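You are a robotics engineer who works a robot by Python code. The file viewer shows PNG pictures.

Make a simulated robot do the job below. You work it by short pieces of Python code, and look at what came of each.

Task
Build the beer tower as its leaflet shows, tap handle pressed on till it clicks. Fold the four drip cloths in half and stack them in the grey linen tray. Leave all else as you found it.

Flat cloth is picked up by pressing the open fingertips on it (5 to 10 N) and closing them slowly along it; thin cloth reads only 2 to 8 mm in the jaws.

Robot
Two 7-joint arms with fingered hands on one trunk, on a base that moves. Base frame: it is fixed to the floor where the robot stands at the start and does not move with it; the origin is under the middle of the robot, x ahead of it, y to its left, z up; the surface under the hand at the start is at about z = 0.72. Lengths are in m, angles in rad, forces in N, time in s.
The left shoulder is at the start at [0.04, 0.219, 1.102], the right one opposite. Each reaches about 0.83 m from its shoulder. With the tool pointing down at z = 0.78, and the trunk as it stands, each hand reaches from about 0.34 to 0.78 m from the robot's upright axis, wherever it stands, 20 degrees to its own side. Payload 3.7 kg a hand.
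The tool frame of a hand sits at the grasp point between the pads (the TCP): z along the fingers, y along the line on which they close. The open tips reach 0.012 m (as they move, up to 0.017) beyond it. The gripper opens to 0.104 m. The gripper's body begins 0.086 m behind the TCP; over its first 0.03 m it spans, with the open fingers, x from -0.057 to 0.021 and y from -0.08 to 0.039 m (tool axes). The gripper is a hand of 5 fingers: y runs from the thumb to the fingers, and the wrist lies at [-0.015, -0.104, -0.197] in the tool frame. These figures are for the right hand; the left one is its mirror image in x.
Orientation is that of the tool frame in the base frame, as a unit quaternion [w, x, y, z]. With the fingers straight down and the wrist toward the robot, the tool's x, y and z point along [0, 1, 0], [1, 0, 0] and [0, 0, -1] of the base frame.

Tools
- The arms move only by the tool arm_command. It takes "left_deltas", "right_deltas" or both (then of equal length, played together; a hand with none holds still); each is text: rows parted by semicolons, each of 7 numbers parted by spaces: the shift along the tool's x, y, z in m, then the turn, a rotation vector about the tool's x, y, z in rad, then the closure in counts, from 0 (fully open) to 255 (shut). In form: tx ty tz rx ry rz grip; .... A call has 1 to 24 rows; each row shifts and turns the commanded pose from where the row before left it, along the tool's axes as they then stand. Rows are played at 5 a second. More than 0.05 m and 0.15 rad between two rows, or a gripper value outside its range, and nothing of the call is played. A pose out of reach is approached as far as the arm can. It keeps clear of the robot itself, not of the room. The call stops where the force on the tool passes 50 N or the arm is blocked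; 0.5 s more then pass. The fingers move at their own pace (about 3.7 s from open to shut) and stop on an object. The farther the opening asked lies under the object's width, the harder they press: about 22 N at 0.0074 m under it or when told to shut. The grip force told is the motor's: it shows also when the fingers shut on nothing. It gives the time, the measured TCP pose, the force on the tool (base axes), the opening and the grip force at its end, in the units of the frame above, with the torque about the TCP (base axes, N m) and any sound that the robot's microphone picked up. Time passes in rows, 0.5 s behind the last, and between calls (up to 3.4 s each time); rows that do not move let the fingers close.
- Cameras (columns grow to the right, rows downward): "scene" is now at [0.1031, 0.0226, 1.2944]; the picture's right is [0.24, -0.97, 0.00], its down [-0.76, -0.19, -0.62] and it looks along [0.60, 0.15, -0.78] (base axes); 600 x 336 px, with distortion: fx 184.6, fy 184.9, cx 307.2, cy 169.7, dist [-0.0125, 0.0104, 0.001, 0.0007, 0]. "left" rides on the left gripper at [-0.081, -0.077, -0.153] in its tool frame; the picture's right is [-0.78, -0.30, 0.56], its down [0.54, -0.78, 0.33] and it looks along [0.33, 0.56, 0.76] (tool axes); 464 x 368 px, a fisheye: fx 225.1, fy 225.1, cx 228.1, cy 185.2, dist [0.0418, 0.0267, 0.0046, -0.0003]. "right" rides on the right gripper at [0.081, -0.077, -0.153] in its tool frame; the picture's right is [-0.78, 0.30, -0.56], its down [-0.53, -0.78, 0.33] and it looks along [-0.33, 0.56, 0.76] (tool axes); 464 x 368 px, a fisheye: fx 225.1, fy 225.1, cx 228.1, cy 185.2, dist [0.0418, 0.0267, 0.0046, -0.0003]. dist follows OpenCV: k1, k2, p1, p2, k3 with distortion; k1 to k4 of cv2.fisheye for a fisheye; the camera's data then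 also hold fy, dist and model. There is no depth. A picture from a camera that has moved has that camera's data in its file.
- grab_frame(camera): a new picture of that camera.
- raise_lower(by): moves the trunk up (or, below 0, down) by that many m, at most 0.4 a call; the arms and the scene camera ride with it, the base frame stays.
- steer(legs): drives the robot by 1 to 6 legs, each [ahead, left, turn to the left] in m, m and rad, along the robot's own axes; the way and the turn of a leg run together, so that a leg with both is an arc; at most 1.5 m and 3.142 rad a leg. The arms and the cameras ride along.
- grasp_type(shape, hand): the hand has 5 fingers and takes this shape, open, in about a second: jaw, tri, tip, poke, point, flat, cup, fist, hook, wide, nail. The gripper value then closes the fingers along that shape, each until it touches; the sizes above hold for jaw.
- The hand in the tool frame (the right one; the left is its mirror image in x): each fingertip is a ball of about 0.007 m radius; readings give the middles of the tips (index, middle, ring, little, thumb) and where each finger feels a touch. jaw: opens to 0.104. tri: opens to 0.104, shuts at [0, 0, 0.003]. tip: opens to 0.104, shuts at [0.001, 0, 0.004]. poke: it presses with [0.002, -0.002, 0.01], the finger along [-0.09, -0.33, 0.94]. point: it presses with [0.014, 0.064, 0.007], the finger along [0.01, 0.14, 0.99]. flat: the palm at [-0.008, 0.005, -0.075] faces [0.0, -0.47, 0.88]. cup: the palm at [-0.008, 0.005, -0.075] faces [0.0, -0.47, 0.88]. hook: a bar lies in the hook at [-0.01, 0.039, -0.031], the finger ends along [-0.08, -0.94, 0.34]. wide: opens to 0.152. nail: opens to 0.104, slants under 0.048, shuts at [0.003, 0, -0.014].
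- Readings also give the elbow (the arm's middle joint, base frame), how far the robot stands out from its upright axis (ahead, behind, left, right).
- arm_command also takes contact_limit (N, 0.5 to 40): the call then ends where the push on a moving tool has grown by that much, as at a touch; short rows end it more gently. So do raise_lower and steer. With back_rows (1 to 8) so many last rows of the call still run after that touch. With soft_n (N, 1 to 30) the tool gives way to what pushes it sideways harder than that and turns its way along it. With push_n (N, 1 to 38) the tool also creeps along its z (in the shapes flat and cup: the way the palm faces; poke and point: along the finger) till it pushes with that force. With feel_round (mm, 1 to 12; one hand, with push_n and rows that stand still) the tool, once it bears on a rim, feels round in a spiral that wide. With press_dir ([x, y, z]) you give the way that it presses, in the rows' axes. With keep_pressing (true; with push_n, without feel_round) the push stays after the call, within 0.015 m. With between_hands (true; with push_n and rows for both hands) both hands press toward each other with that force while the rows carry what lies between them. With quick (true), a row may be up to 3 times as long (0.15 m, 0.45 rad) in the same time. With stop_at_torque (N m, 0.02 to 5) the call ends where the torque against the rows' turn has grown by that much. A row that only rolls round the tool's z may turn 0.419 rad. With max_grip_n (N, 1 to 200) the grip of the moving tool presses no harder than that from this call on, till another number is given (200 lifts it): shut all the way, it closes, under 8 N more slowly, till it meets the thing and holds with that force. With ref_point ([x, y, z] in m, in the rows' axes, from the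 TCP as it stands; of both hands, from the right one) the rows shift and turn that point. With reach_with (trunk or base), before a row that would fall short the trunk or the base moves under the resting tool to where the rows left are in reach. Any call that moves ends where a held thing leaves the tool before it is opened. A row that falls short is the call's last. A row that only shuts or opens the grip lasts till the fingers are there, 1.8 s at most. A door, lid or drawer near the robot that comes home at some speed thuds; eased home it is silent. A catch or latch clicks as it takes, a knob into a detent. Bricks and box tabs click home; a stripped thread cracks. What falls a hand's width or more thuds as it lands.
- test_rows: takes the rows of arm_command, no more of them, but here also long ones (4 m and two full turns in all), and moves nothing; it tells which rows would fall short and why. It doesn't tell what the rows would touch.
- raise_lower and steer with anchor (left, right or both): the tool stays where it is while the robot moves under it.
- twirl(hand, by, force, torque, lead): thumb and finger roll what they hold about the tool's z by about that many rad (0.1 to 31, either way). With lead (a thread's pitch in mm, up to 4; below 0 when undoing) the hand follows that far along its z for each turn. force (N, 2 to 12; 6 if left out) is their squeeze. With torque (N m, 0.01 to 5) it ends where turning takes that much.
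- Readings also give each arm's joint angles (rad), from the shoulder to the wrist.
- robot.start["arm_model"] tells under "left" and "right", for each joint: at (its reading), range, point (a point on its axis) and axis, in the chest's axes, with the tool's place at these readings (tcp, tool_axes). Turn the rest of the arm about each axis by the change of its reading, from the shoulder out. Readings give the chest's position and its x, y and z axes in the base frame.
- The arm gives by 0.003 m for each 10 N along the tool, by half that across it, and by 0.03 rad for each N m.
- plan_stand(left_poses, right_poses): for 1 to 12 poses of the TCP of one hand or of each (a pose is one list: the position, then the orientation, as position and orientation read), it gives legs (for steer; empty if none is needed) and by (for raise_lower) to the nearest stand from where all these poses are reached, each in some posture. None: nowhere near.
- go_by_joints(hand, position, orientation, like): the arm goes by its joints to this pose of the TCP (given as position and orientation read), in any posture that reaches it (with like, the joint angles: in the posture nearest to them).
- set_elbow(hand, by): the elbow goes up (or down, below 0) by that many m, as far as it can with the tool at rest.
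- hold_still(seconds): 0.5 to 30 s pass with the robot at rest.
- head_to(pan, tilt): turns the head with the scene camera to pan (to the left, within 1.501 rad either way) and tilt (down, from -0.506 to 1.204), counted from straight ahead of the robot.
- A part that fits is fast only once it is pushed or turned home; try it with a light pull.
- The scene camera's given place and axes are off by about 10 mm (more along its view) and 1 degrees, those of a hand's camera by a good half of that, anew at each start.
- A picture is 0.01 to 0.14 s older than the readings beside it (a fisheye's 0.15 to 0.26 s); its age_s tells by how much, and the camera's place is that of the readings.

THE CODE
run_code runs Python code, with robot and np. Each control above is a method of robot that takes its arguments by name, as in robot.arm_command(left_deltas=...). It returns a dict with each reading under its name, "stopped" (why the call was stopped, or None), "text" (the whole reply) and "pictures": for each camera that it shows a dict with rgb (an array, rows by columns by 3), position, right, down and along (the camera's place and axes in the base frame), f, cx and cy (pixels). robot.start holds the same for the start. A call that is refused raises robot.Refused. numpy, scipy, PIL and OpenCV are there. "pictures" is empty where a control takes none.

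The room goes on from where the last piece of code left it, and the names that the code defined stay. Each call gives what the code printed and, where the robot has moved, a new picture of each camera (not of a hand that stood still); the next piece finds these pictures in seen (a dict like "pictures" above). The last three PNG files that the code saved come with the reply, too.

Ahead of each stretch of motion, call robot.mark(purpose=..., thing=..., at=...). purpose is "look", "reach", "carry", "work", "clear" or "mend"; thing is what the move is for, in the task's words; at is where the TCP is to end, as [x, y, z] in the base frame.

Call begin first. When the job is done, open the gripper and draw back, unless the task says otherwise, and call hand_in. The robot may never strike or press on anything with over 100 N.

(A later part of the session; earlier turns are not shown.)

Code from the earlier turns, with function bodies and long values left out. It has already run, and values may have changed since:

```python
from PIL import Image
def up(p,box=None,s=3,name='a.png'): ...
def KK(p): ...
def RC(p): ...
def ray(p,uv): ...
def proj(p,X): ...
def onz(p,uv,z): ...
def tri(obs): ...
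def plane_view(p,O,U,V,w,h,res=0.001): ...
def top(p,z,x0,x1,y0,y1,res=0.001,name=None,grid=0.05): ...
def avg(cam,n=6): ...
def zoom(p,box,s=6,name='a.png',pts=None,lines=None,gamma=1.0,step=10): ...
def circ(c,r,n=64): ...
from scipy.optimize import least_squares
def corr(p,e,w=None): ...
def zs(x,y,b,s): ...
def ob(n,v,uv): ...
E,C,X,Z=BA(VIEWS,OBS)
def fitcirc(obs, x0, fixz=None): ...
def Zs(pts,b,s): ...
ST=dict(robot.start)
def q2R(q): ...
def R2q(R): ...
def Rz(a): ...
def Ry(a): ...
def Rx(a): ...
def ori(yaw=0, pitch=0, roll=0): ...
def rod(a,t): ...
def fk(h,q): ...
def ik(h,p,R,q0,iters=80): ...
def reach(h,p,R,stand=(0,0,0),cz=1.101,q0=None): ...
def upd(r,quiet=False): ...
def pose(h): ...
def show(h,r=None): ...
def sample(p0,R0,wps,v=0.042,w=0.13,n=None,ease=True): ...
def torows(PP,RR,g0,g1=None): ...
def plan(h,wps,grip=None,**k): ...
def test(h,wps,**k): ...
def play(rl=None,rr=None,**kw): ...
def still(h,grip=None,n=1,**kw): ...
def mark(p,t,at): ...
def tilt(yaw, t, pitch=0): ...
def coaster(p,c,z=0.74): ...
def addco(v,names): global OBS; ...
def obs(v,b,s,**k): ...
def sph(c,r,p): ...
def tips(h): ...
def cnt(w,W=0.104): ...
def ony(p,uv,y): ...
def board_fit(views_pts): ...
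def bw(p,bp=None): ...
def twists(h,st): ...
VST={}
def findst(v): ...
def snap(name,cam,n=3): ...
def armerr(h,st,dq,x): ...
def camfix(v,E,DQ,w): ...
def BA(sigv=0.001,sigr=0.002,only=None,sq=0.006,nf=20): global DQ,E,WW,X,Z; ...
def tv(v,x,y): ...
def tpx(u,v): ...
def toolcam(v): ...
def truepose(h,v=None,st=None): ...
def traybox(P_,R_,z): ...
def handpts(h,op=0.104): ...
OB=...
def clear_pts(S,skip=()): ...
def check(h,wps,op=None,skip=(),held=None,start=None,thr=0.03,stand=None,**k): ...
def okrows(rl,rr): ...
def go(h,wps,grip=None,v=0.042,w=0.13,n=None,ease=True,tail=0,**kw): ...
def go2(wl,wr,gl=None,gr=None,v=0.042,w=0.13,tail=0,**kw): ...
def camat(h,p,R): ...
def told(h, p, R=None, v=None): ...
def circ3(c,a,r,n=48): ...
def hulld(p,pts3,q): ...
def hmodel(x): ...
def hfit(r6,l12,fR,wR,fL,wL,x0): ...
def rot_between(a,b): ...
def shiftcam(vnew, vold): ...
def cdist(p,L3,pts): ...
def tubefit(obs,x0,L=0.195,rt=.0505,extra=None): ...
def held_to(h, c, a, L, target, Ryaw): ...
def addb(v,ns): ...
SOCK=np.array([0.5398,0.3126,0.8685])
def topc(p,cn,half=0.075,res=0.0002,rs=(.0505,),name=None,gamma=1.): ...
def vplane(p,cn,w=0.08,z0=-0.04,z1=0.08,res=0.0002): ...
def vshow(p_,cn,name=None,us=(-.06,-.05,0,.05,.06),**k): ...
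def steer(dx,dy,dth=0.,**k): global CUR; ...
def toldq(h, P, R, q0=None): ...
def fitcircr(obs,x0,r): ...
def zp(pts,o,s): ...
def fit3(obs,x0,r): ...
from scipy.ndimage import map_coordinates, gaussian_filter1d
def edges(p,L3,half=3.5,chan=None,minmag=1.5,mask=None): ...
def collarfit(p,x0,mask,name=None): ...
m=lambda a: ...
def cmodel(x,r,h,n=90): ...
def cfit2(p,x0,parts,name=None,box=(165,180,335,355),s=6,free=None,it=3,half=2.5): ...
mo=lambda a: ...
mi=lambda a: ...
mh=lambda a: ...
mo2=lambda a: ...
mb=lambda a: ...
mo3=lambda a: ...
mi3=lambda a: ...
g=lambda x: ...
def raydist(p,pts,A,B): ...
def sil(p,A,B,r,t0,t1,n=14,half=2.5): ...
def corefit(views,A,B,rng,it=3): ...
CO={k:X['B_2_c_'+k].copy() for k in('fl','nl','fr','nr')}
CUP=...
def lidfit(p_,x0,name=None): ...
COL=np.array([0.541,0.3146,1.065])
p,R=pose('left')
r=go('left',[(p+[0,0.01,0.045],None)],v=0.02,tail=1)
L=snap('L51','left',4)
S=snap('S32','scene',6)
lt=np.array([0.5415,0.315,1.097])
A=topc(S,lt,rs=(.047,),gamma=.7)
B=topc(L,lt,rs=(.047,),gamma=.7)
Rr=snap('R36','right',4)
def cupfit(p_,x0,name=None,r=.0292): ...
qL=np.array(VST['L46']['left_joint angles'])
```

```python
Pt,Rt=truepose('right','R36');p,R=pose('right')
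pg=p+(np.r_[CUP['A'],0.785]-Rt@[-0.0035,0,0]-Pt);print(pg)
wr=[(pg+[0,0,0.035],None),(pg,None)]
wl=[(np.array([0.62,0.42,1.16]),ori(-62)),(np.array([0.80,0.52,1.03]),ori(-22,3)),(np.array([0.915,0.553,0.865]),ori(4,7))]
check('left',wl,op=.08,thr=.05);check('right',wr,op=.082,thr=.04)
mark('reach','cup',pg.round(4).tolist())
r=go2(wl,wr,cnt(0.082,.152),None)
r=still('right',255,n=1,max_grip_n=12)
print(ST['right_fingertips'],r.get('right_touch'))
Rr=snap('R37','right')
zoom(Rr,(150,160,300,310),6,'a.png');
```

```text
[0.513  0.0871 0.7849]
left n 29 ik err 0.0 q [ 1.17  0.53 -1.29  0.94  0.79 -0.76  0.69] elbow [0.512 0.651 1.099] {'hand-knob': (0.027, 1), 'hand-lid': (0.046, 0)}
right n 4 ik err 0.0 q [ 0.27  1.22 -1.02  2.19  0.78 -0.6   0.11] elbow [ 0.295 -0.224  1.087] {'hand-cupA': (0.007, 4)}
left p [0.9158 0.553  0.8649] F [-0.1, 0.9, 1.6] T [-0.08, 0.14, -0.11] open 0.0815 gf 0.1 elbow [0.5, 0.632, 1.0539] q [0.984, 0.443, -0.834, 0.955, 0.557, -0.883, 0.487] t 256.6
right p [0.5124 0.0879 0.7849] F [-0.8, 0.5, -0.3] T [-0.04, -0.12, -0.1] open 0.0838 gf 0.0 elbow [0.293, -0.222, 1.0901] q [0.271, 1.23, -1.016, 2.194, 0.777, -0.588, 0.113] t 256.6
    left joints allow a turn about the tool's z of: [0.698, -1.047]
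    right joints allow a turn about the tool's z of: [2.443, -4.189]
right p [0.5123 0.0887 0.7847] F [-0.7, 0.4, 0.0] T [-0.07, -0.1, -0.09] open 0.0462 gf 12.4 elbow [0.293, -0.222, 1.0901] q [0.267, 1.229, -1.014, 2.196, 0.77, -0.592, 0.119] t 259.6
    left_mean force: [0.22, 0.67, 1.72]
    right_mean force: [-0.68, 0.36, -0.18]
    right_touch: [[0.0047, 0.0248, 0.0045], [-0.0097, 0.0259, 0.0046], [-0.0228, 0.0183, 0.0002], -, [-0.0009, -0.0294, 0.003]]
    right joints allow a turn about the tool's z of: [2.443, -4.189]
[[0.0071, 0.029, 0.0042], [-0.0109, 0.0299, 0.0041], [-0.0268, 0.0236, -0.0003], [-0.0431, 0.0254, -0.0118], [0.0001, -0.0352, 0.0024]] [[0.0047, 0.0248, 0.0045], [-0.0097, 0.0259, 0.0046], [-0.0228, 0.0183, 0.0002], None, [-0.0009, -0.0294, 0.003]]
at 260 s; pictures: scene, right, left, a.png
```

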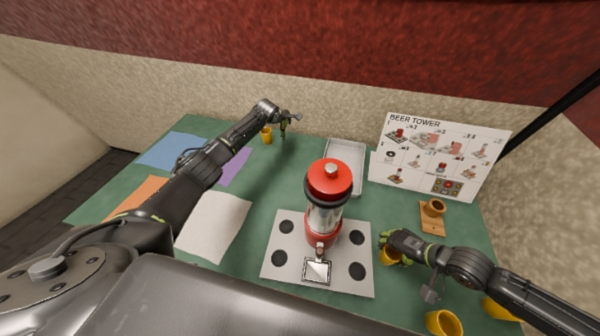

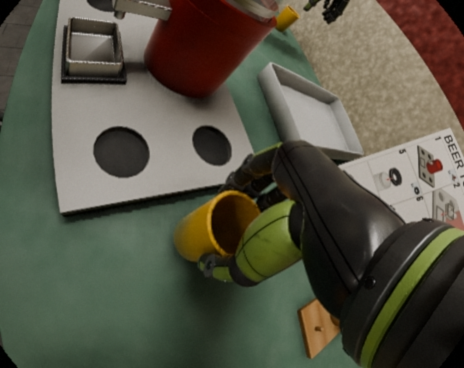

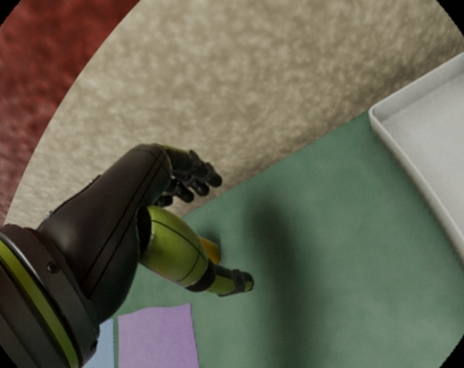

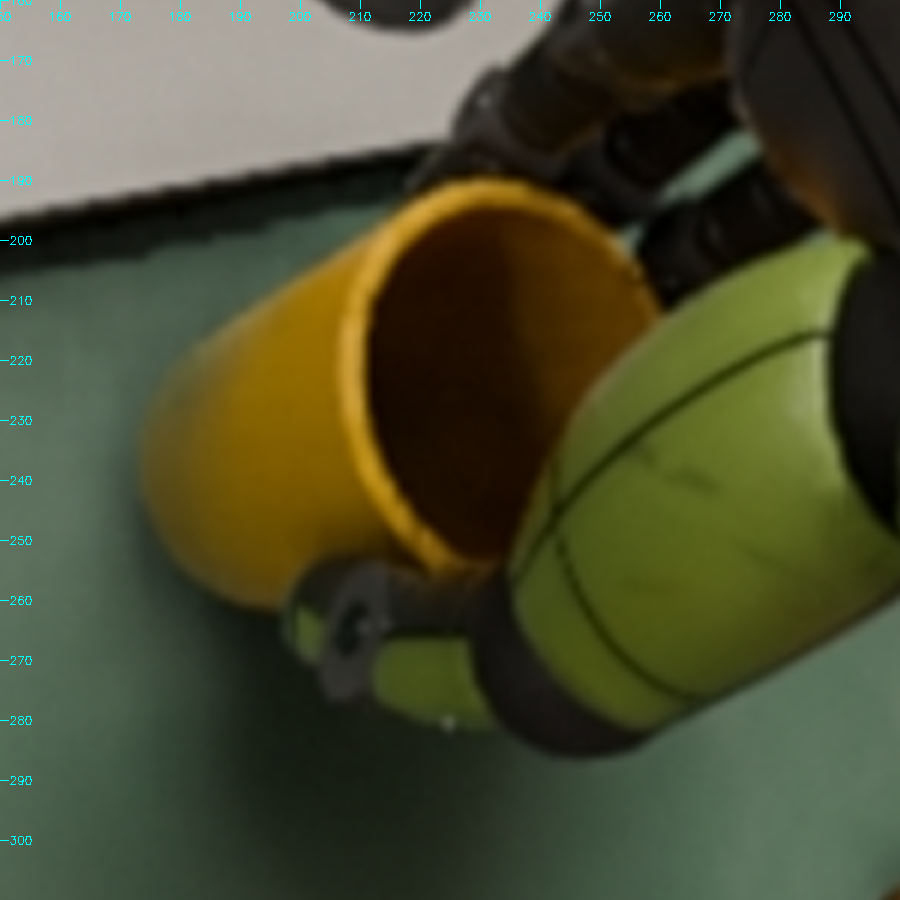

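```python
P37,R37=truepose('right','R37');p,R=pose('right')
cCu=np.array([-0.004,-0.002,0]);dd=P37-p
tg=np.r_[CO['fr'][:2],0.7847+0.027]-R37@cCu-dd;print(tg)
hcup=np.array([(*(cCu+[0,0,z]),.028) for z in(0,.02,.037)])
wps=[(p+[0.003,0.008,0.045],None),(tg+[-0.008,-0.02,0.026],None),(tg,None)]
OB.pop('cupA',None);check('right',wps,held=hcup,thr=.04)
mark('carry','cup',tg.round(4).tolist())
r=go('right',wps,v=0.024,tail=1);print(r.get('right_touch'))
Rr=snap('R38','right');S=snap('S33','scene')
def cupbot(p_,x0,r=.024,name=None,side=1):
    # lower edge of a cup, seen from above on the side toward the camera
    x=np.array(x0,float);d=p_['position'][:2]-x[:2];a0=np.arctan2(d[1],d[0])
    for k,hf in enumerate((4,2.5)):
        t=a0+np.linspace(-1.1,1.1,30);Lc=x+r*np.c_[np.cos(t),np.sin(t),0*t];e=edges(p_,Lc,hf,minmag=3)
        so=least_squares(lambda y:cdist(p_,circ([y[0],y[1],x[2]],r,200),e),x[:2],x_scale=.001,loss='soft_l1',f_scale=.3);x[:2]=so.x
    return x.round(4),round(float(np.median(np.abs(so.fun))),2)
print(cupbot(C['R36'],[.515,.084,.7203]),cupbot(C['R37'],[.514,.083,.7203]))
Pt,Rt=truepose('right','R38');cb=Pt+Rt@(cCu+[0,0,.0645]);print(cb,cupbot(Rr,cb))
A=topc(Rr,CO['fr'],half=.06,res=.00018,rs=(.0275,),gamma=.7);B=topc(Rr,cb,half=.06,res=.00018,rs=(.024,),gamma=.7)
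Image.fromarray(np.hstack([A,B])).save('a.png')
zoom(Rr,(140,160,290,310),6,'b.png',gamma=.7,lines=[circ(CO['fr'],.0275),circ(cb,.024)]);
```

```text
[0.5548 0.1897 0.8115]
right n 8 ik err 0.0 q [ 0.45  0.85 -1.02  2.17  0.67 -0.98  0.24] elbow [ 0.357 -0.158  1.009] {'hand-tube': (0.034, 8), 'hand-base': (0.025, 8), 'held-table': (-0.0, 0)}
right p [0.5542 0.19   0.811 ] F [-0.7, 0.6, -0.7] T [-0.06, -0.1, -0.1] open 0.0457 gf 12.6 elbow [0.3528, -0.157, 1.01] q [0.44, 0.857, -1.016, 2.178, 0.672, -0.976, 0.234] t 261.8
    right_touch: [[0.0043, 0.0252, 0.0034], [-0.0094, 0.0259, 0.0038], [-0.0228, 0.0189, 0.0003], -, [-0.0013, -0.0301, 0.0035]]
    right joints allow a turn about the tool's z of: [1.92, -3.84]
[[0.0043, 0.0252, 0.0034], [-0.0094, 0.0259, 0.0038], [-0.0228, 0.0189, 0.0003], None, [-0.0013, -0.0301, 0.0035]]
(array([0.5157, 0.0837, 0.7203]), 0.24) (array([0.5157, 0.0851, 0.7203]), 0.25)
[0.5557 0.1848 0.7466] (array([0.5567, 0.1865, 0.7466]), 0.25)
at 262 s; pictures: scene, right, a.png, b.png
```

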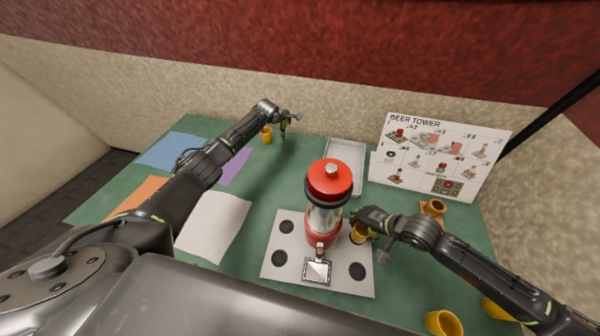

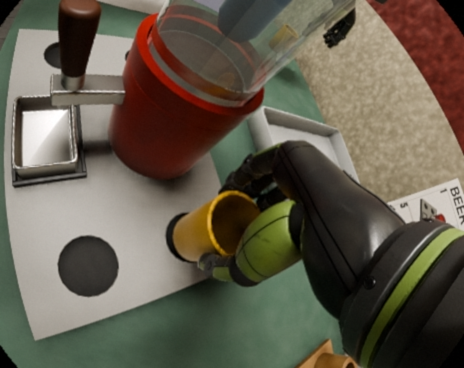

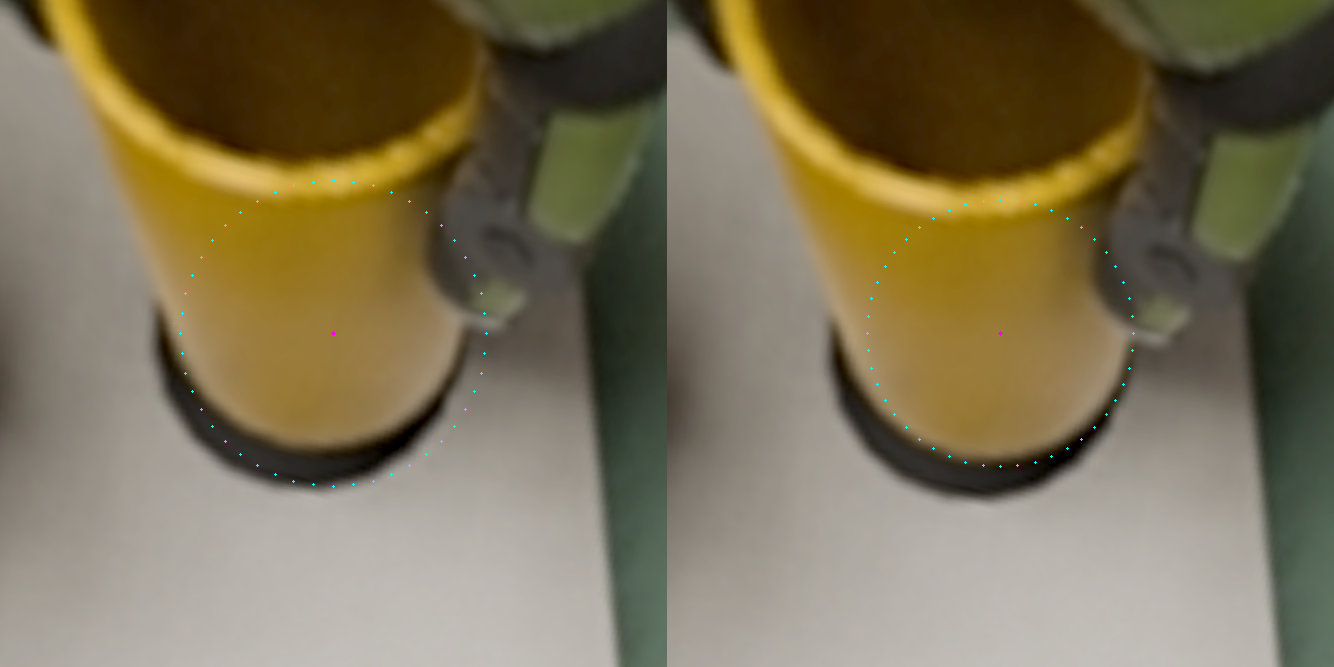

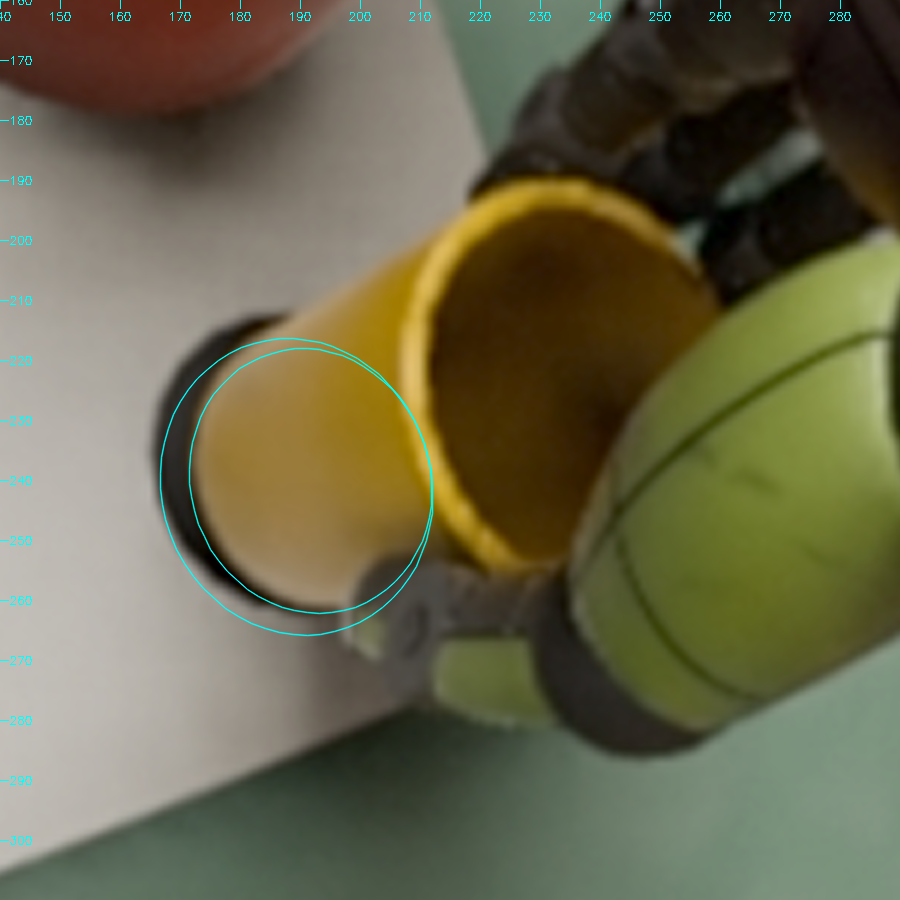

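```python
p,R=pose('right');d=np.array([-0.0007,0.0017,0])
r=go('right',[(p+d+[0,0,-0.003],None),(p+d+[0,0,-0.022],None)],v=0.004,ease=False,contact_limit=3);print(pose('right')[0]-p)
Rr=snap('R39','right')
topc(Rr,CO['fr']+[0,0.0038,0],half=.06,res=.00018,rs=(.0275,),gamma=.7,name='a.png');
```

```text
STOPPED: stopped in row 6 (right hand): the force on the tool changed by as much as was asked; the commanded pose now lies on the row's line, as far along as the tool got
right p [0.554  0.192  0.7972] F [-0.3, -0.1, 0.3] T [0.04, -0.02, -0.01] open 0.0455 gf 11.9 elbow [0.351, -0.154, 1.005] q [0.419, 0.841, -1.028, 2.143, 0.646, -0.946, 0.225] t 263.5
    right_touch: [[0.0034, 0.0253, 0.0041], [-0.0085, 0.0257, 0.004], [-0.023, 0.0191, -0.0003], -, [-0.0004, -0.0294, 0.0026]]
    right joints allow a turn about the tool's z of: [1.92, -3.84]
    stopped in row 6 (right hand): the force on the tool changed by as much as was asked; the commanded pose now lies on the row's line, as far along as the tool got
[-0.0002  0.002  -0.0138]
at 264 s; pictures: scene, right, a.png
```

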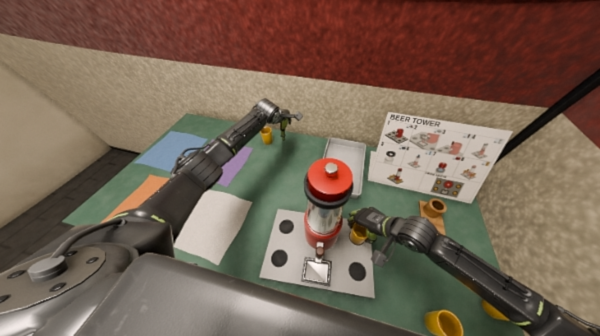

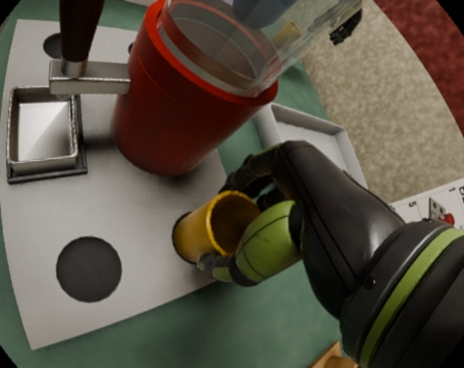

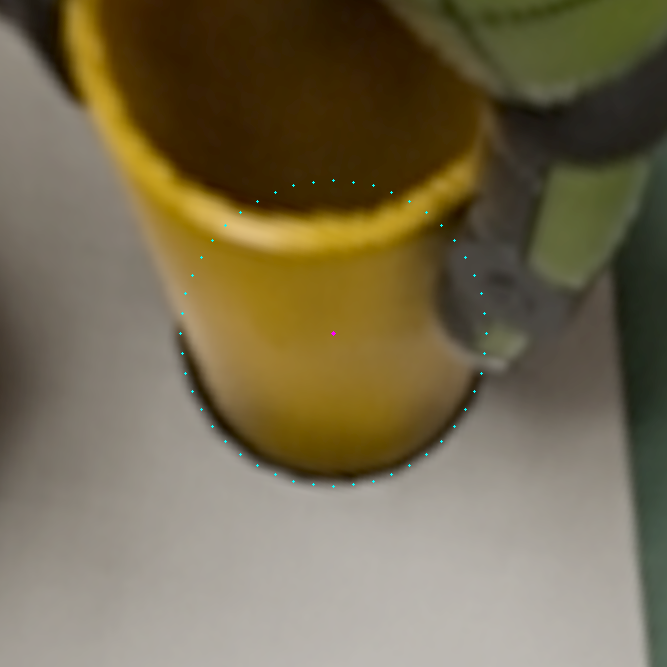

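```python
p,R=pose('right')
OB['cupA']=(CO['fr'][0],CO['fr'][1]+.002,.03,.73,.815)
mark('clear','cup',[0.579,-0.058,0.87])
r=still('right',cnt(0.072,.152),n=1)
wps=[(p+[0,-0.001,0.04],None),(p+[0.005,-0.04,0.075],ori(48)),(np.array([0.579,-0.058,0.87]),ori(20))]
check('right',wps,op=.072,thr=.04)
r=go('right',wps,grip=cnt(0.082,.152),v=0.035)
mark('reach','cup',[0.956,0.683,0.865])
r=steer(0.04,0.13,0);print(ST['robot x, y, heading']);show('left');show('right')
r=robot.hold_still(seconds=0.5) if False else None
L=snap('L52','left');S=snap('S34','scene')
print(cupfit(L,[.959,.6875,.801],'a.png',r=.027))
```

```text
right p [0.5539 0.1918 0.797 ] F [0.1, -0.2, 0.0] T [0.01, 0.0, 0.0] open 0.0745 gf 0.0 elbow [0.35, -0.1541, 1.0051] q [0.417, 0.843, -1.028, 2.143, 0.646, -0.944, 0.223] t 264.6
    left_mean force: [0.16, 0.79, 1.75]
    right_mean force: [-0.06, 0.05, 0.16]
    right joints allow a turn about the tool's z of: [1.92, -3.84]
right n 16 ik err 0.0 q [ 0.29  1.6  -0.83  2.16  0.91 -0.51  0.56] elbow [ 0.267 -0.248  1.203] {'hand-tube': (0.028, 1), 'hand-base': (0.019, 0), 'hand-cupA': (0.002, 0)}
right p [ 0.5792 -0.0577  0.869 ] F [-0.6, 0.5, -0.3] T [-0.07, -0.09, -0.09] open 0.0845 gf 0.0 elbow [0.2649, -0.2461, 1.2049] q [0.244, 1.604, -0.789, 2.15, 0.929, -0.501, 0.541] t 268.0
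    right joints allow a turn about the tool's z of: [2.443, 0.0]
robot [0.247, 0.421, 0.001] t 269.9 []
[0.247, 0.421, 0.001]
left p [0.9558 0.6832 0.8653] F [0.1, 0.5, 1.9] T [-0.02, 0.19, -0.09] open 0.0815 gf 0.1 elbow [0.5401, 0.7621, 1.0552] q [0.986, 0.442, -0.834, 0.955, 0.56, -0.887, 0.483] t 269.9
right p [0.6192 0.0726 0.8691] F [-0.5, 0.4, -0.5] T [-0.05, -0.09, -0.07] open 0.0845 gf 0.0 elbow [0.304, -0.1161, 1.205] q [0.244, 1.604, -0.789, 2.15, 0.929, -0.501, 0.541] t 269.9
(array([0.9616, 0.6887, 0.801 ]), np.float64(0.0272), 0.01)
at 270 s; pictures: scene, right, left, a.png
```

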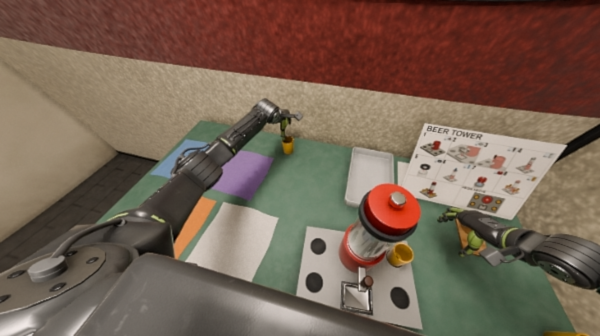

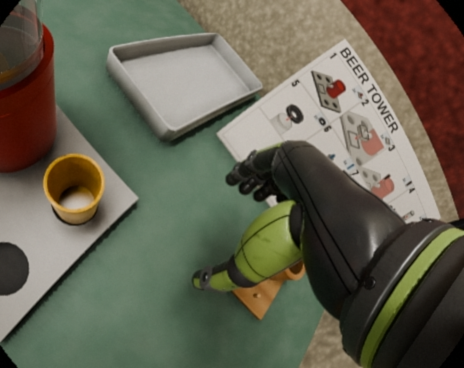

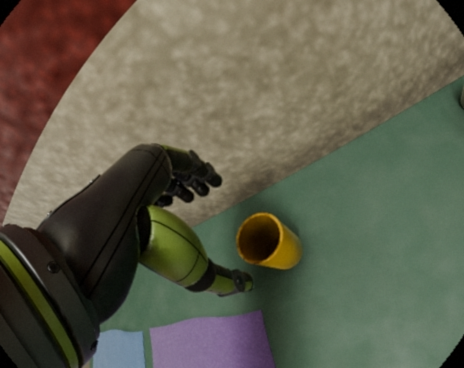

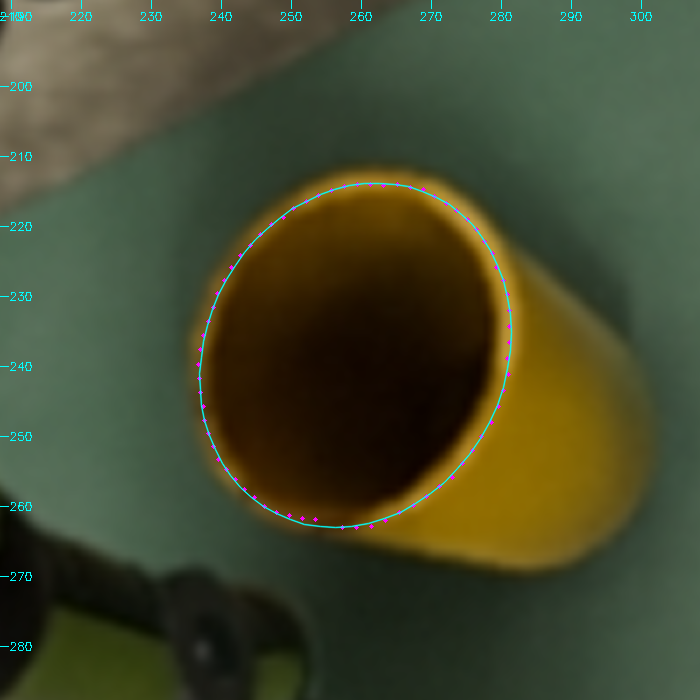

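```python
Pt,Rt=truepose('left','L52');p,R=pose('left');CUP['D']=np.array([0.9608,0.6883])
Rn=ori(4,5)
pg=p+(np.r_[CUP['D'],0.785]-Rn@[0.004,0,0]-Pt);print(pg)
mark('reach','cup',pg.round(4).tolist())
r=go('left',[(pg+[0,0,0.04],Rn),(pg,Rn)],v=0.025)
L=snap('L53','left');Pt,Rt=truepose('left','L53');x=cupfit(L,[*CUP['D'],.801],r=.027);print(x,Rt.T@(np.r_[x[0][:2],.785]-Pt))
r=still('left',255,n=1,max_grip_n=12)
print(ST['left_fingertips'],r.get('left_touch'))
L=snap('L54','left')
zoom(L,(165,160,315,310),6,'a.png');print(cupbot(L,[*CUP['D'],.7203]))
```

```text
[0.962  0.6795 0.7859]
left p [0.9621 0.6789 0.786 ] F [0.4, 0.6, 1.8] T [-0.03, 0.2, -0.1] open 0.0815 gf 0.1 elbow [0.5539, 0.714, 1.0481] q [0.993, 0.281, -0.833, 0.56, 0.599, -0.649, 0.344] t 271.3
    left joints allow a turn about the tool's z of: [0.175, -0.524]
(array([0.958 , 0.6856, 0.801 ]), np.float64(0.0267), 0.17) [ 0.0025 -0.002  -0.0009]
left p [0.962  0.679  0.7862] F [0.4, 0.8, 1.7] T [-0.06, 0.13, -0.11] open 0.0452 gf 11.9 elbow [0.5539, 0.714, 1.0481] q [0.993, 0.281, -0.833, 0.562, 0.597, -0.651, 0.346] t 273.4
    left_mean force: [0.18, 0.53, 1.7]
    left_touch: [[-0.0052, 0.0238, 0.0036], [0.0094, 0.0262, 0.004], [0.0241, 0.02, 0.0002], -, [0.0007, -0.0279, 0.0029]]
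    right_mean force: [-0.76, 0.46, -0.17]
    left joints allow a turn about the tool's z of: [0.175, -0.524]
[[-0.0057, 0.0294, 0.0038], [0.0106, 0.031, 0.0042], [0.0271, 0.0248, -0.0006], [0.0435, 0.0258, -0.0121], [-0.0002, -0.0327, 0.003]] [[-0.0052, 0.0238, 0.0036], [0.0094, 0.0262, 0.004], [0.0241, 0.02, 0.0002], None, [0.0007, -0.0279, 0.0029]]
(array([0.9623, 0.6908, 0.7203]), 0.1)
at 273 s; pictures: scene, left, a.png
```

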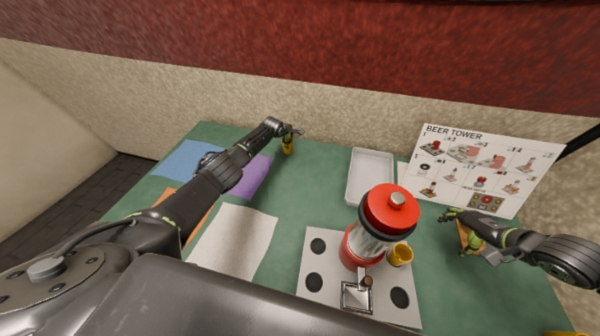

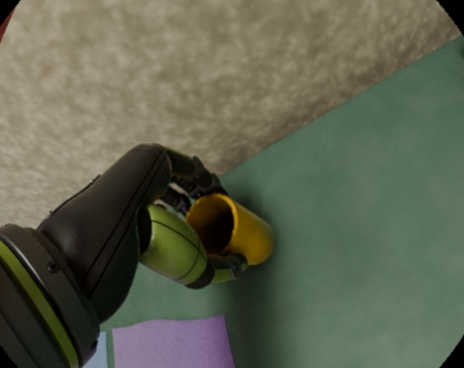

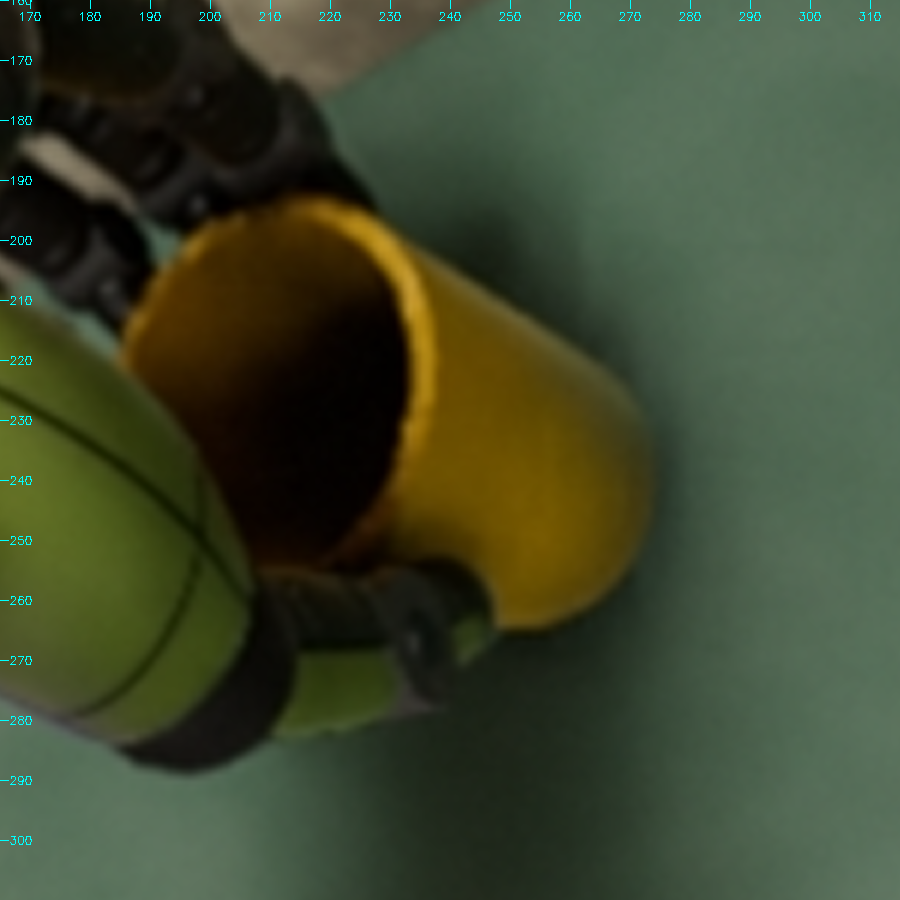

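```python
P54,R54=truepose('left','L54');p,R=pose('left')
aD=R54.T@np.array([0,0,-1.]);bD=R54.T@(np.array([0.9618,0.690,0.7203])-P54);print(aD,bD)
OB.pop('cupD',None);CUP['B']=np.array([0.37,-0.0488]);CUP['C']=np.array([0.4518,-0.2215])
OB['cupB']=(*CUP['B'],.03,.72,.801);OB['cupC']=(*CUP['C'],.03,.72,.801)
mark('carry','cup',[0.5327,0.4428,0.80])
r=go('left',[(p+[-0.005,0,0.03],None),(p+[-0.07,-0.01,0.075],Rz(-12)@R)],v=0.03);print(r.get('left_touch'))
r=steer(-0.248,-0.119,0);show('left');show('right')
L=snap('L55','left');S=snap('S35','scene');Rr=snap('R40','right')
print(cupfit(Rr,[*CUP['B'],.801],'a.png',r=.027))
```

```text
[ 0.007  -0.0802  0.9968] [ 0.007  -0.003   0.0641]
left p [0.8915 0.6677 0.8615] F [0.3, 0.9, 0.9] T [-0.05, 0.16, -0.12] open 0.0452 gf 11.6 elbow [0.5, 0.8091, 1.039] q [0.855, 0.607, -0.827, 1.292, 0.702, -0.953, 0.368] t 275.1
    left_touch: [[-0.0058, 0.0242, 0.0045], [0.0101, 0.0261, 0.0041], [0.0235, 0.0189, 0.0001], -, [0.0009, -0.029, 0.003]]
    left joints allow a turn about the tool's z of: [1.047, -1.745]
[[-0.0058, 0.0242, 0.0045], [0.0101, 0.0261, 0.0041], [0.0235, 0.0189, 0.0001], None, [0.0009, -0.029, 0.003]]
robot [0.0053, 0.3027, 0.003] t 277.6 ['left_touch: [[-0.0062, 0.0241, 0.0042], [0.0104, 0.0258, 0.0038], [0.0229, 0.0208, 0.0002], -, [0.0005, -0.0287, 0.0028]]']
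left p [0.6452 0.548  0.8614] F [0.1, 0.6, 0.3] T [-0.03, 0.06, -0.08] open 0.0452 gf 12.3 elbow [0.254, 0.689, 1.0399] q [0.857, 0.607, -0.827, 1.286, 0.705, -0.953, 0.365] t 277.6
right p [ 0.3704 -0.0481  0.869 ] F [-1.2, 0.2, -0.3] T [-0.03, -0.18, -0.11] open 0.0845 gf 0.1 elbow [0.0559, -0.236, 1.2041] q [0.243, 1.602, -0.789, 2.149, 0.929, -0.503, 0.539] t 277.6
(array([ 0.3691, -0.0473,  0.801 ]), np.float64(0.0266), 0.01)
at 278 s; pictures: scene, right, left, a.png
```

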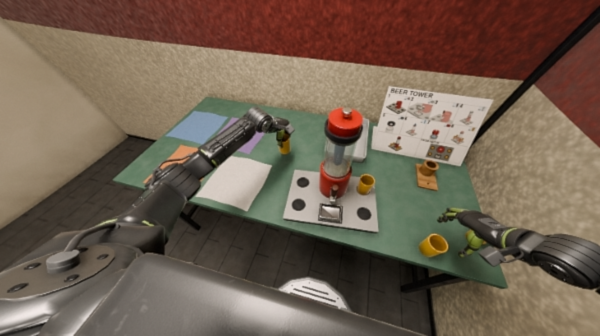

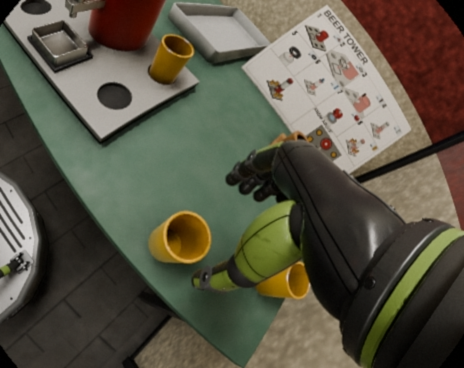

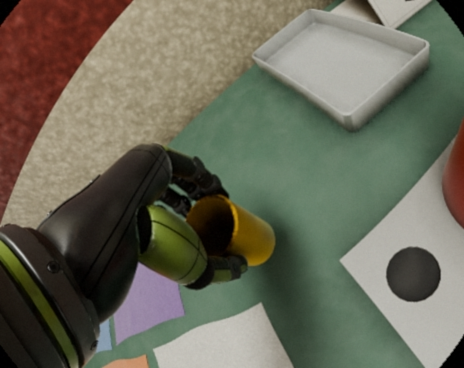

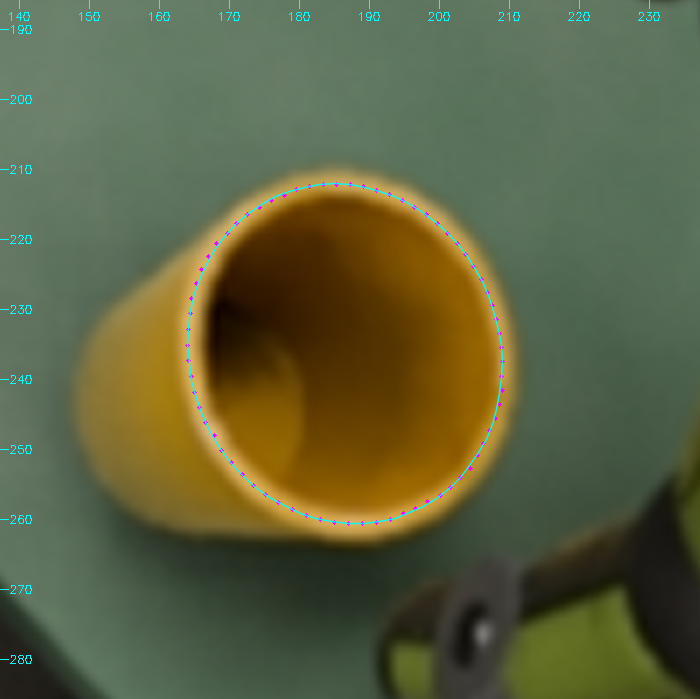

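```python
S=snap('S35','scene',10)
zoom(S,(318,100,372,180),13,'c.png',gamma=.7,lines=[circ([.541,.3146,1.0655-.0193],.056)[8:56],circ([.5415,.3135,1.0441],.0503)[16:48]] and None)
Pt,Rt=truepose('right','R40');p,R=pose('right');CUP['B']=np.array([0.3695,-0.0475])
pg=p+(np.r_[CUP['B'],0.785]-Rt@[-0.0035,-0.001,0]-Pt);print(pg)
wr=[(pg+[0,0,0.04],None),(pg,None)]
P,Rl=held_to('left',bD,aD,0,np.r_[CO['fl'][:2],0.7475],ori(-45));pT,RT=toldq('left',P,Rl)
wl=[(pT+[0.025,0.03,0.035],Rz(8)@RT),(pT+[0,0,0.012],RT),(pT,RT)]
hD=np.array([(*(bD-aD*z),.028) for z in(.028,.045,.065)])
check('left',wl,held=hD,op=.05,thr=.04);check('right',wr,op=.082,thr=.04)
mark('carry','cup',pT.round(4).tolist())
r=go2(wl,wr,v=0.028,tail=1)
L=snap('L56','left');Rr=snap('R41','right')
Pt,Rt=truepose('left','L56');cb=Pt+Rt@bD;print(cb,cupbot(L,cb))
def coastfit(p_,x0,r=.0272,span=1.0):
    x=np.array(x0,float);d=p_['position'][:2]-x[:2];a0=np.arctan2(d[1],d[0])
    for k,hf in enumerate((4,2.5)):
        t=a0+np.linspace(-span,span,30);Lc=x+r*np.c_[np.cos(t),np.sin(t),0*t];e=edges(p_,Lc,hf,minmag=8)
        so=least_squares(lambda y:cdist(p_,circ([y[0],y[1],x[2]],r,200),e),x[:2],x_scale=.001,loss='soft_l1',f_scale=.3);x[:2]=so.x
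    return x.round(4),round(float(np.median(np.abs(so.fun))),2)
print(coastfit(L,CO['fl']),coastfit(C['L55'],CO['fl'],span=3))
A=topc(L,CO['fl'],half=.06,res=.00018,rs=(.0275,),gamma=.7);B=topc(L,cb,half=.06,res=.00018,rs=(.024,),gamma=.7)
Image.fromarray(np.hstack([A,B])).save('a.png')
Pr,Rq=truepose('right','R41');x=cupfit(Rr,[*CUP['B'],.801],r=.027);print(x,Rq.T@(np.r_[x[0][:2],.785]-Pr))
```

```text
[ 0.3701 -0.0433  0.7848]
left n 10 ik err 0.0 q [ 0.71  0.69 -0.97  1.58  1.04 -0.81 -0.14] elbow [0.216 0.707 1.02 ] {'hand-tube': (0.035, 10), 'hand-base': (0.025, 10), 'held-table': (0.028, 10)}
right n 5 ik err 0.0 q [ 0.17  1.39 -0.85  1.99  0.68 -0.46  0.6 ] elbow [ 0.068 -0.23   1.135] {'hand-cupB': (0.007, 5)}
left p [0.5247 0.4344 0.8114] F [0.2, 0.3, 0.5] T [0.04, 0.07, -0.04] open 0.0452 gf 11.8 elbow [0.2148, 0.706, 1.015] q [0.693, 0.677, -0.941, 1.581, 1.028, -0.841, -0.138] t 279.9
right p [ 0.3707 -0.0435  0.7842] F [-0.9, 0.4, 0.0] T [-0.07, -0.12, -0.09] open 0.0845 gf 0.1 elbow [0.066, -0.228, 1.1369] q [0.161, 1.391, -0.846, 1.983, 0.682, -0.452, 0.595] t 279.9
    left_touch: [[-0.005, 0.0233, 0.0035], [0.0097, 0.0258, 0.0031], [0.024, 0.0196, 0.0004], -, [0.0011, -0.029, 0.0025]]
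    left joints allow a turn about the tool's z of: [2.443, -2.618]
    right joints allow a turn about the tool's z of: [1.745, 0.0]
[0.5323 0.4424 0.7473] (array([0.5319, 0.4425, 0.7473]), 0.24)
(array([0.5319, 0.4436, 0.7404]), 0.08) (array([0.5327, 0.4453, 0.7404]), 0.52)
(array([ 0.3697, -0.0473,  0.801 ]), np.float64(0.0267), 0.24) [-0.0027 -0.0014 -0.0004]
at 280 s; pictures: scene, right, left, c.png, a.png
```

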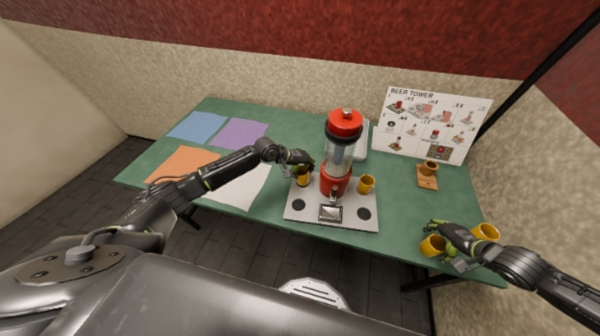

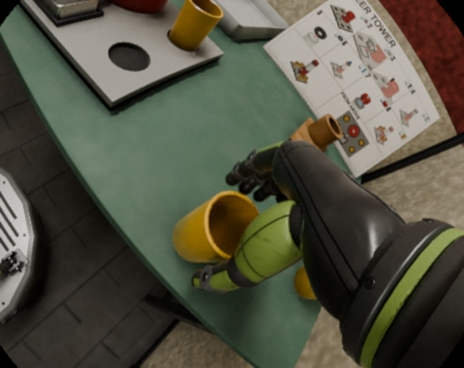

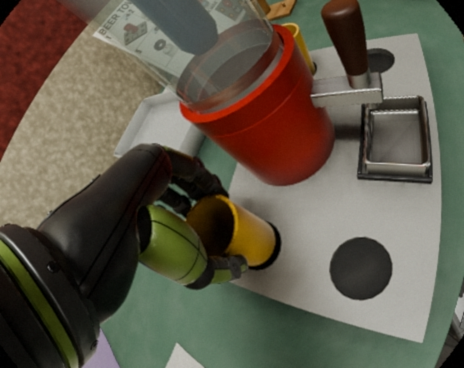

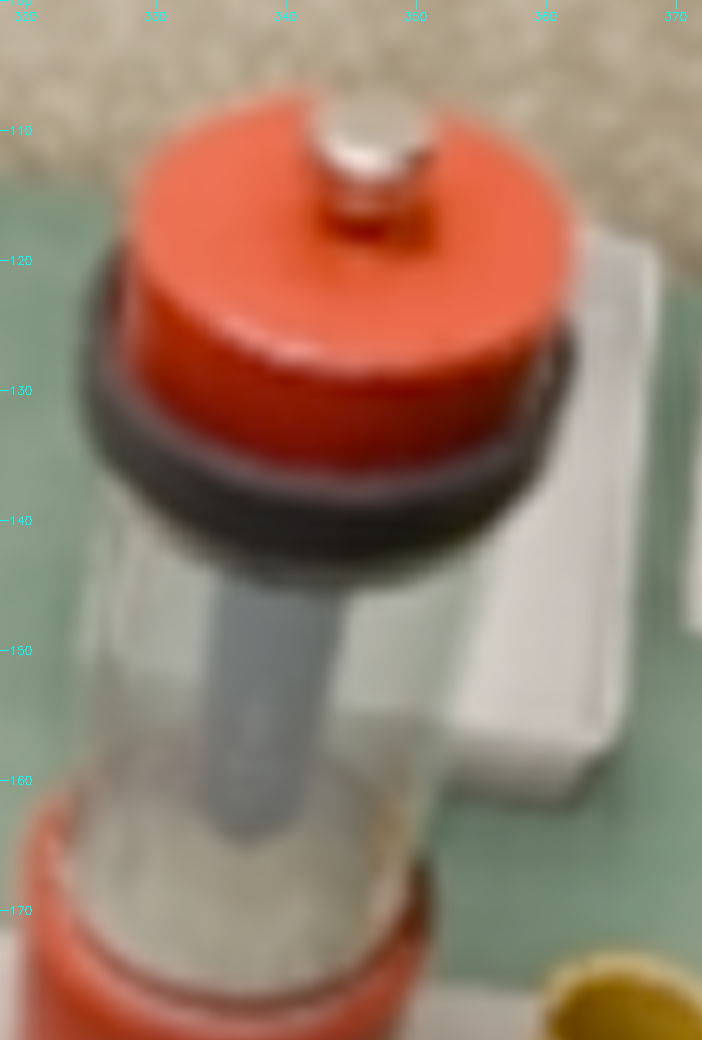

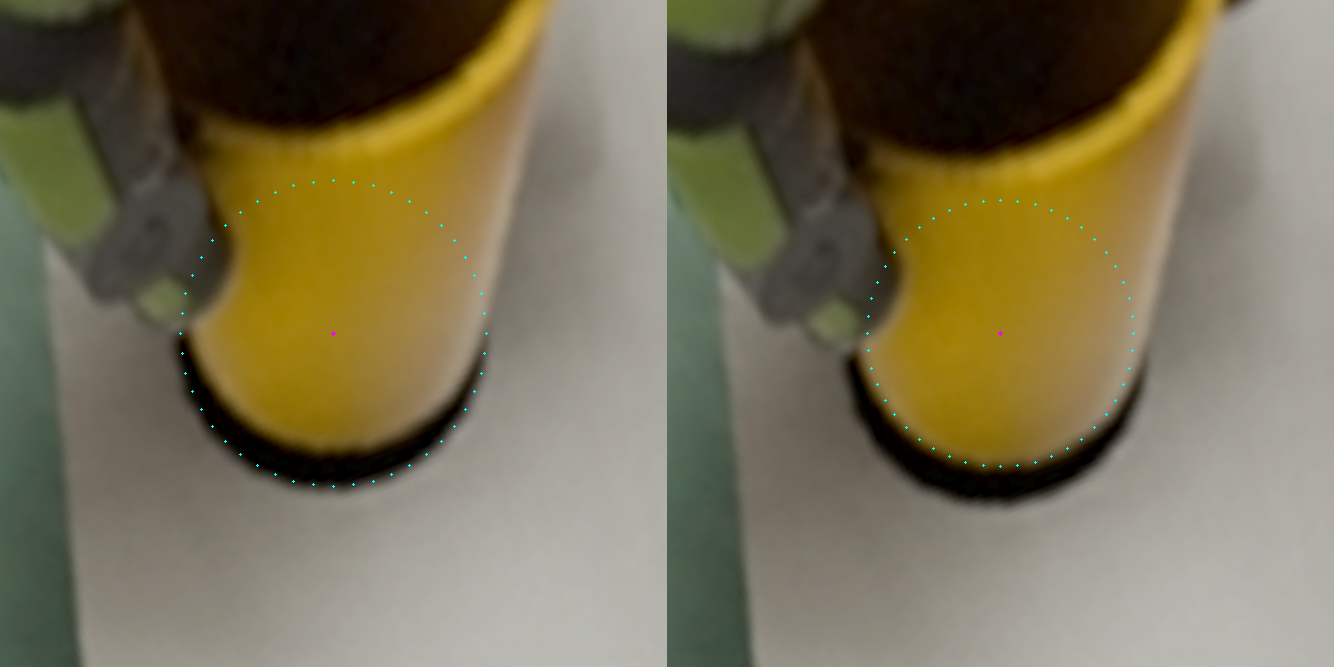

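```python
S=snap('S36','scene',12)
for v in('S11','S12','S13','S36'):print(v,C[v]['position'])
ims=[]
for v in('S12','S13','S36'):
    c=proj(C[v],np.array([.5403,.3135,1.0441]))[0]
    ims.append(zoom(C[v],(round(c[0])-24,round(c[1])-28,round(c[0])+24,round(c[1])+50),11,None,gamma=.8,pts=np.vstack([proj(C[v],circ([.5403,.3135,1.0441],.0503,25)),proj(C[v],circ([SOCK[0],SOCK[1],.8685],.06,25))])))
Image.fromarray(np.hstack(ims)).save('a.png')
```

```text
S11 [0.166  0.2545 1.4117]
S12 [0.1655 0.2542 1.4117]
S13 [0.1657 0.2534 1.4118]
S36 [0.0963 0.3121 1.414 ]
at 280 s; pictures: a.png
```

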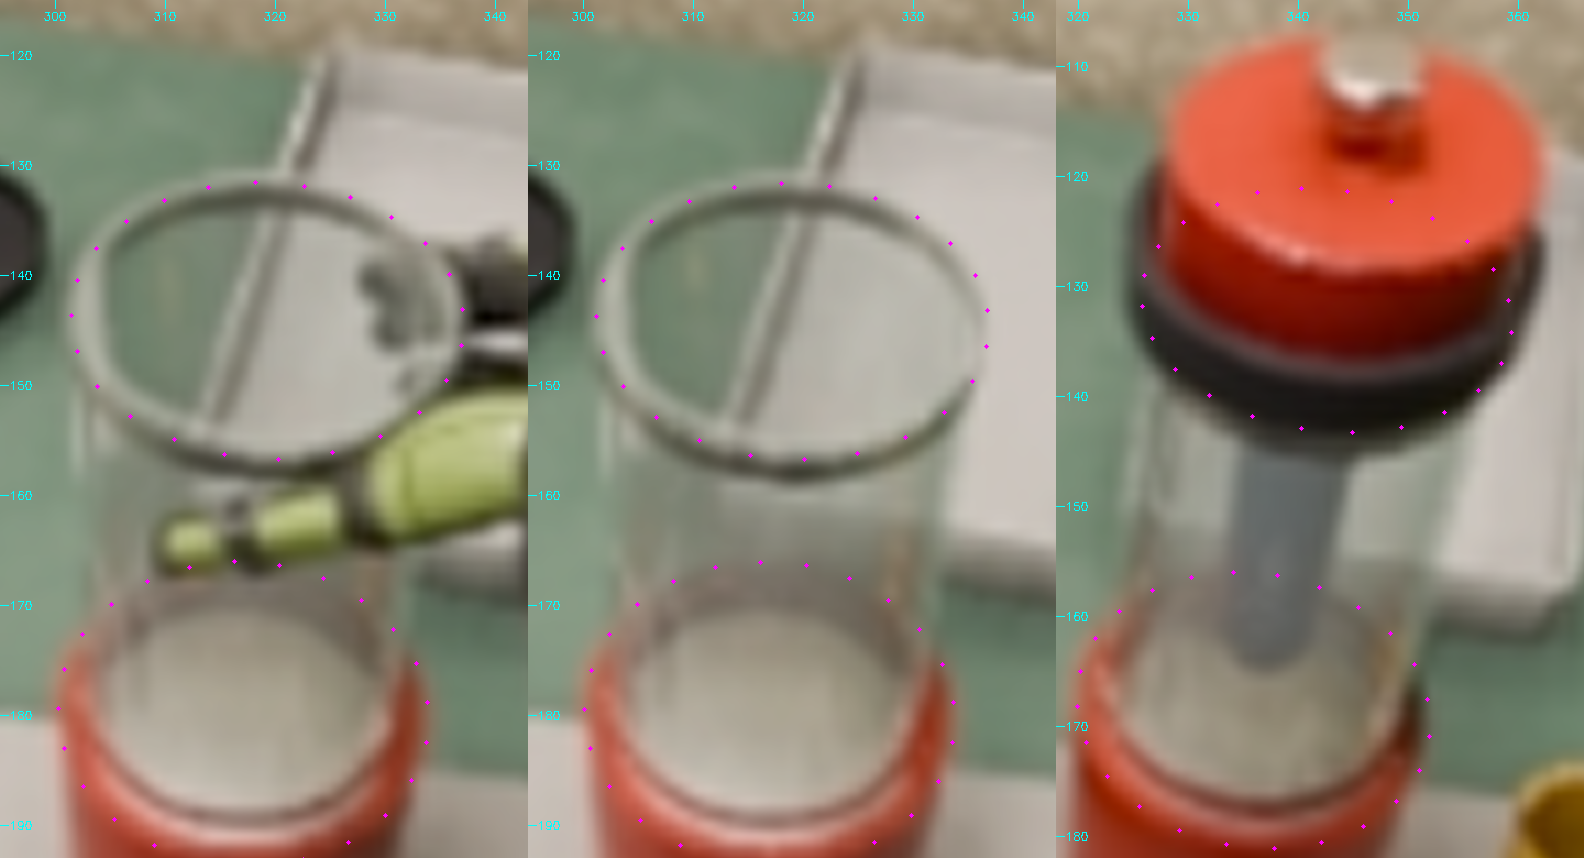

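```python
p,R=pose('left');d=np.array([0,0.0009,0])
r=go('left',[(p+d+[0,0,-0.003],None),(p+d+[0,0,-0.022],None)],v=0.004,ease=False,contact_limit=3);print(pose('left')[0]-p)
L=snap('L57','left')
topc(L,CO['fl']+[-0.0008,0.0008,0],half=.06,res=.00018,rs=(.0275,),gamma=.7,name='a.png')
p,R=pose('left')
for yaw in(-45,-60,-75):
    for pp in([0.50,0.47,0.885],[0.47,0.52,0.89],[0.45,0.58,0.89]):
        cm=camat('left',np.array(pp),ori(yaw));print(yaw,pp,cm['position'].round(3),proj(cm,np.array([[.541,.3146,1.044],[.541,.3146,1.066]])).round().tolist())
```

```text
STOPPED: stopped in row 6 (left hand): the force on the tool changed by as much as was asked; the commanded pose now lies on the row's line, as far along as the tool got
left p [0.5244 0.4354 0.7966] F [-0.2, -0.2, 0.8] T [0.02, 0.04, 0.0] open 0.0455 gf 12.1 elbow [0.213, 0.703, 1.0099] q [0.675, 0.665, -0.948, 1.548, 1.025, -0.812, -0.161] t 281.6
    left_touch: [[-0.0047, 0.0237, 0.0039], [0.0098, 0.026, 0.0041], [0.0245, 0.02, 0.0002], -, [0.0002, -0.0288, 0.0032]]
    left joints allow a turn about the tool's z of: [1.92, -3.491]
    stopped in row 6 (left hand): the force on the tool changed by as much as was asked; the commanded pose now lies on the row's line, as far along as the tool got
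[-0.0003  0.001  -0.0148]
-45 [0.5, 0.47, 0.885] [0.386 0.466 1.038] [[133.0, -39.0], [111.0, -60.0]]
-45 [0.47, 0.52, 0.89] [0.356 0.516 1.043] [[149.0, -45.0], [132.0, -63.0]]
-45 [0.45, 0.58, 0.89] [0.336 0.576 1.043] [[166.0, -61.0], [152.0, -76.0]]
-60 [0.5, 0.47, 0.885] [0.389 0.495 1.038] [[103.0, -4.0], [82.0, -21.0]]
-60 [0.47, 0.52, 0.89] [0.359 0.545 1.043] [[113.0, -7.0], [97.0, -21.0]]
-60 [0.45, 0.58, 0.89] [0.339 0.605 1.043] [[124.0, -19.0], [111.0, -32.0]]
-75 [0.5, 0.47, 0.885] [0.399 0.523 1.038] [[76.0, 31.0], [56.0, 17.0]]
-75 [0.47, 0.52, 0.89] [0.369 0.573 1.043] [[82.0, 32.0], [66.0, 20.0]]
-75 [0.45, 0.58, 0.89] [0.349 0.633 1.043] [[89.0, 22.0], [76.0, 12.0]]
at 282 s; pictures: scene, left, a.png
```

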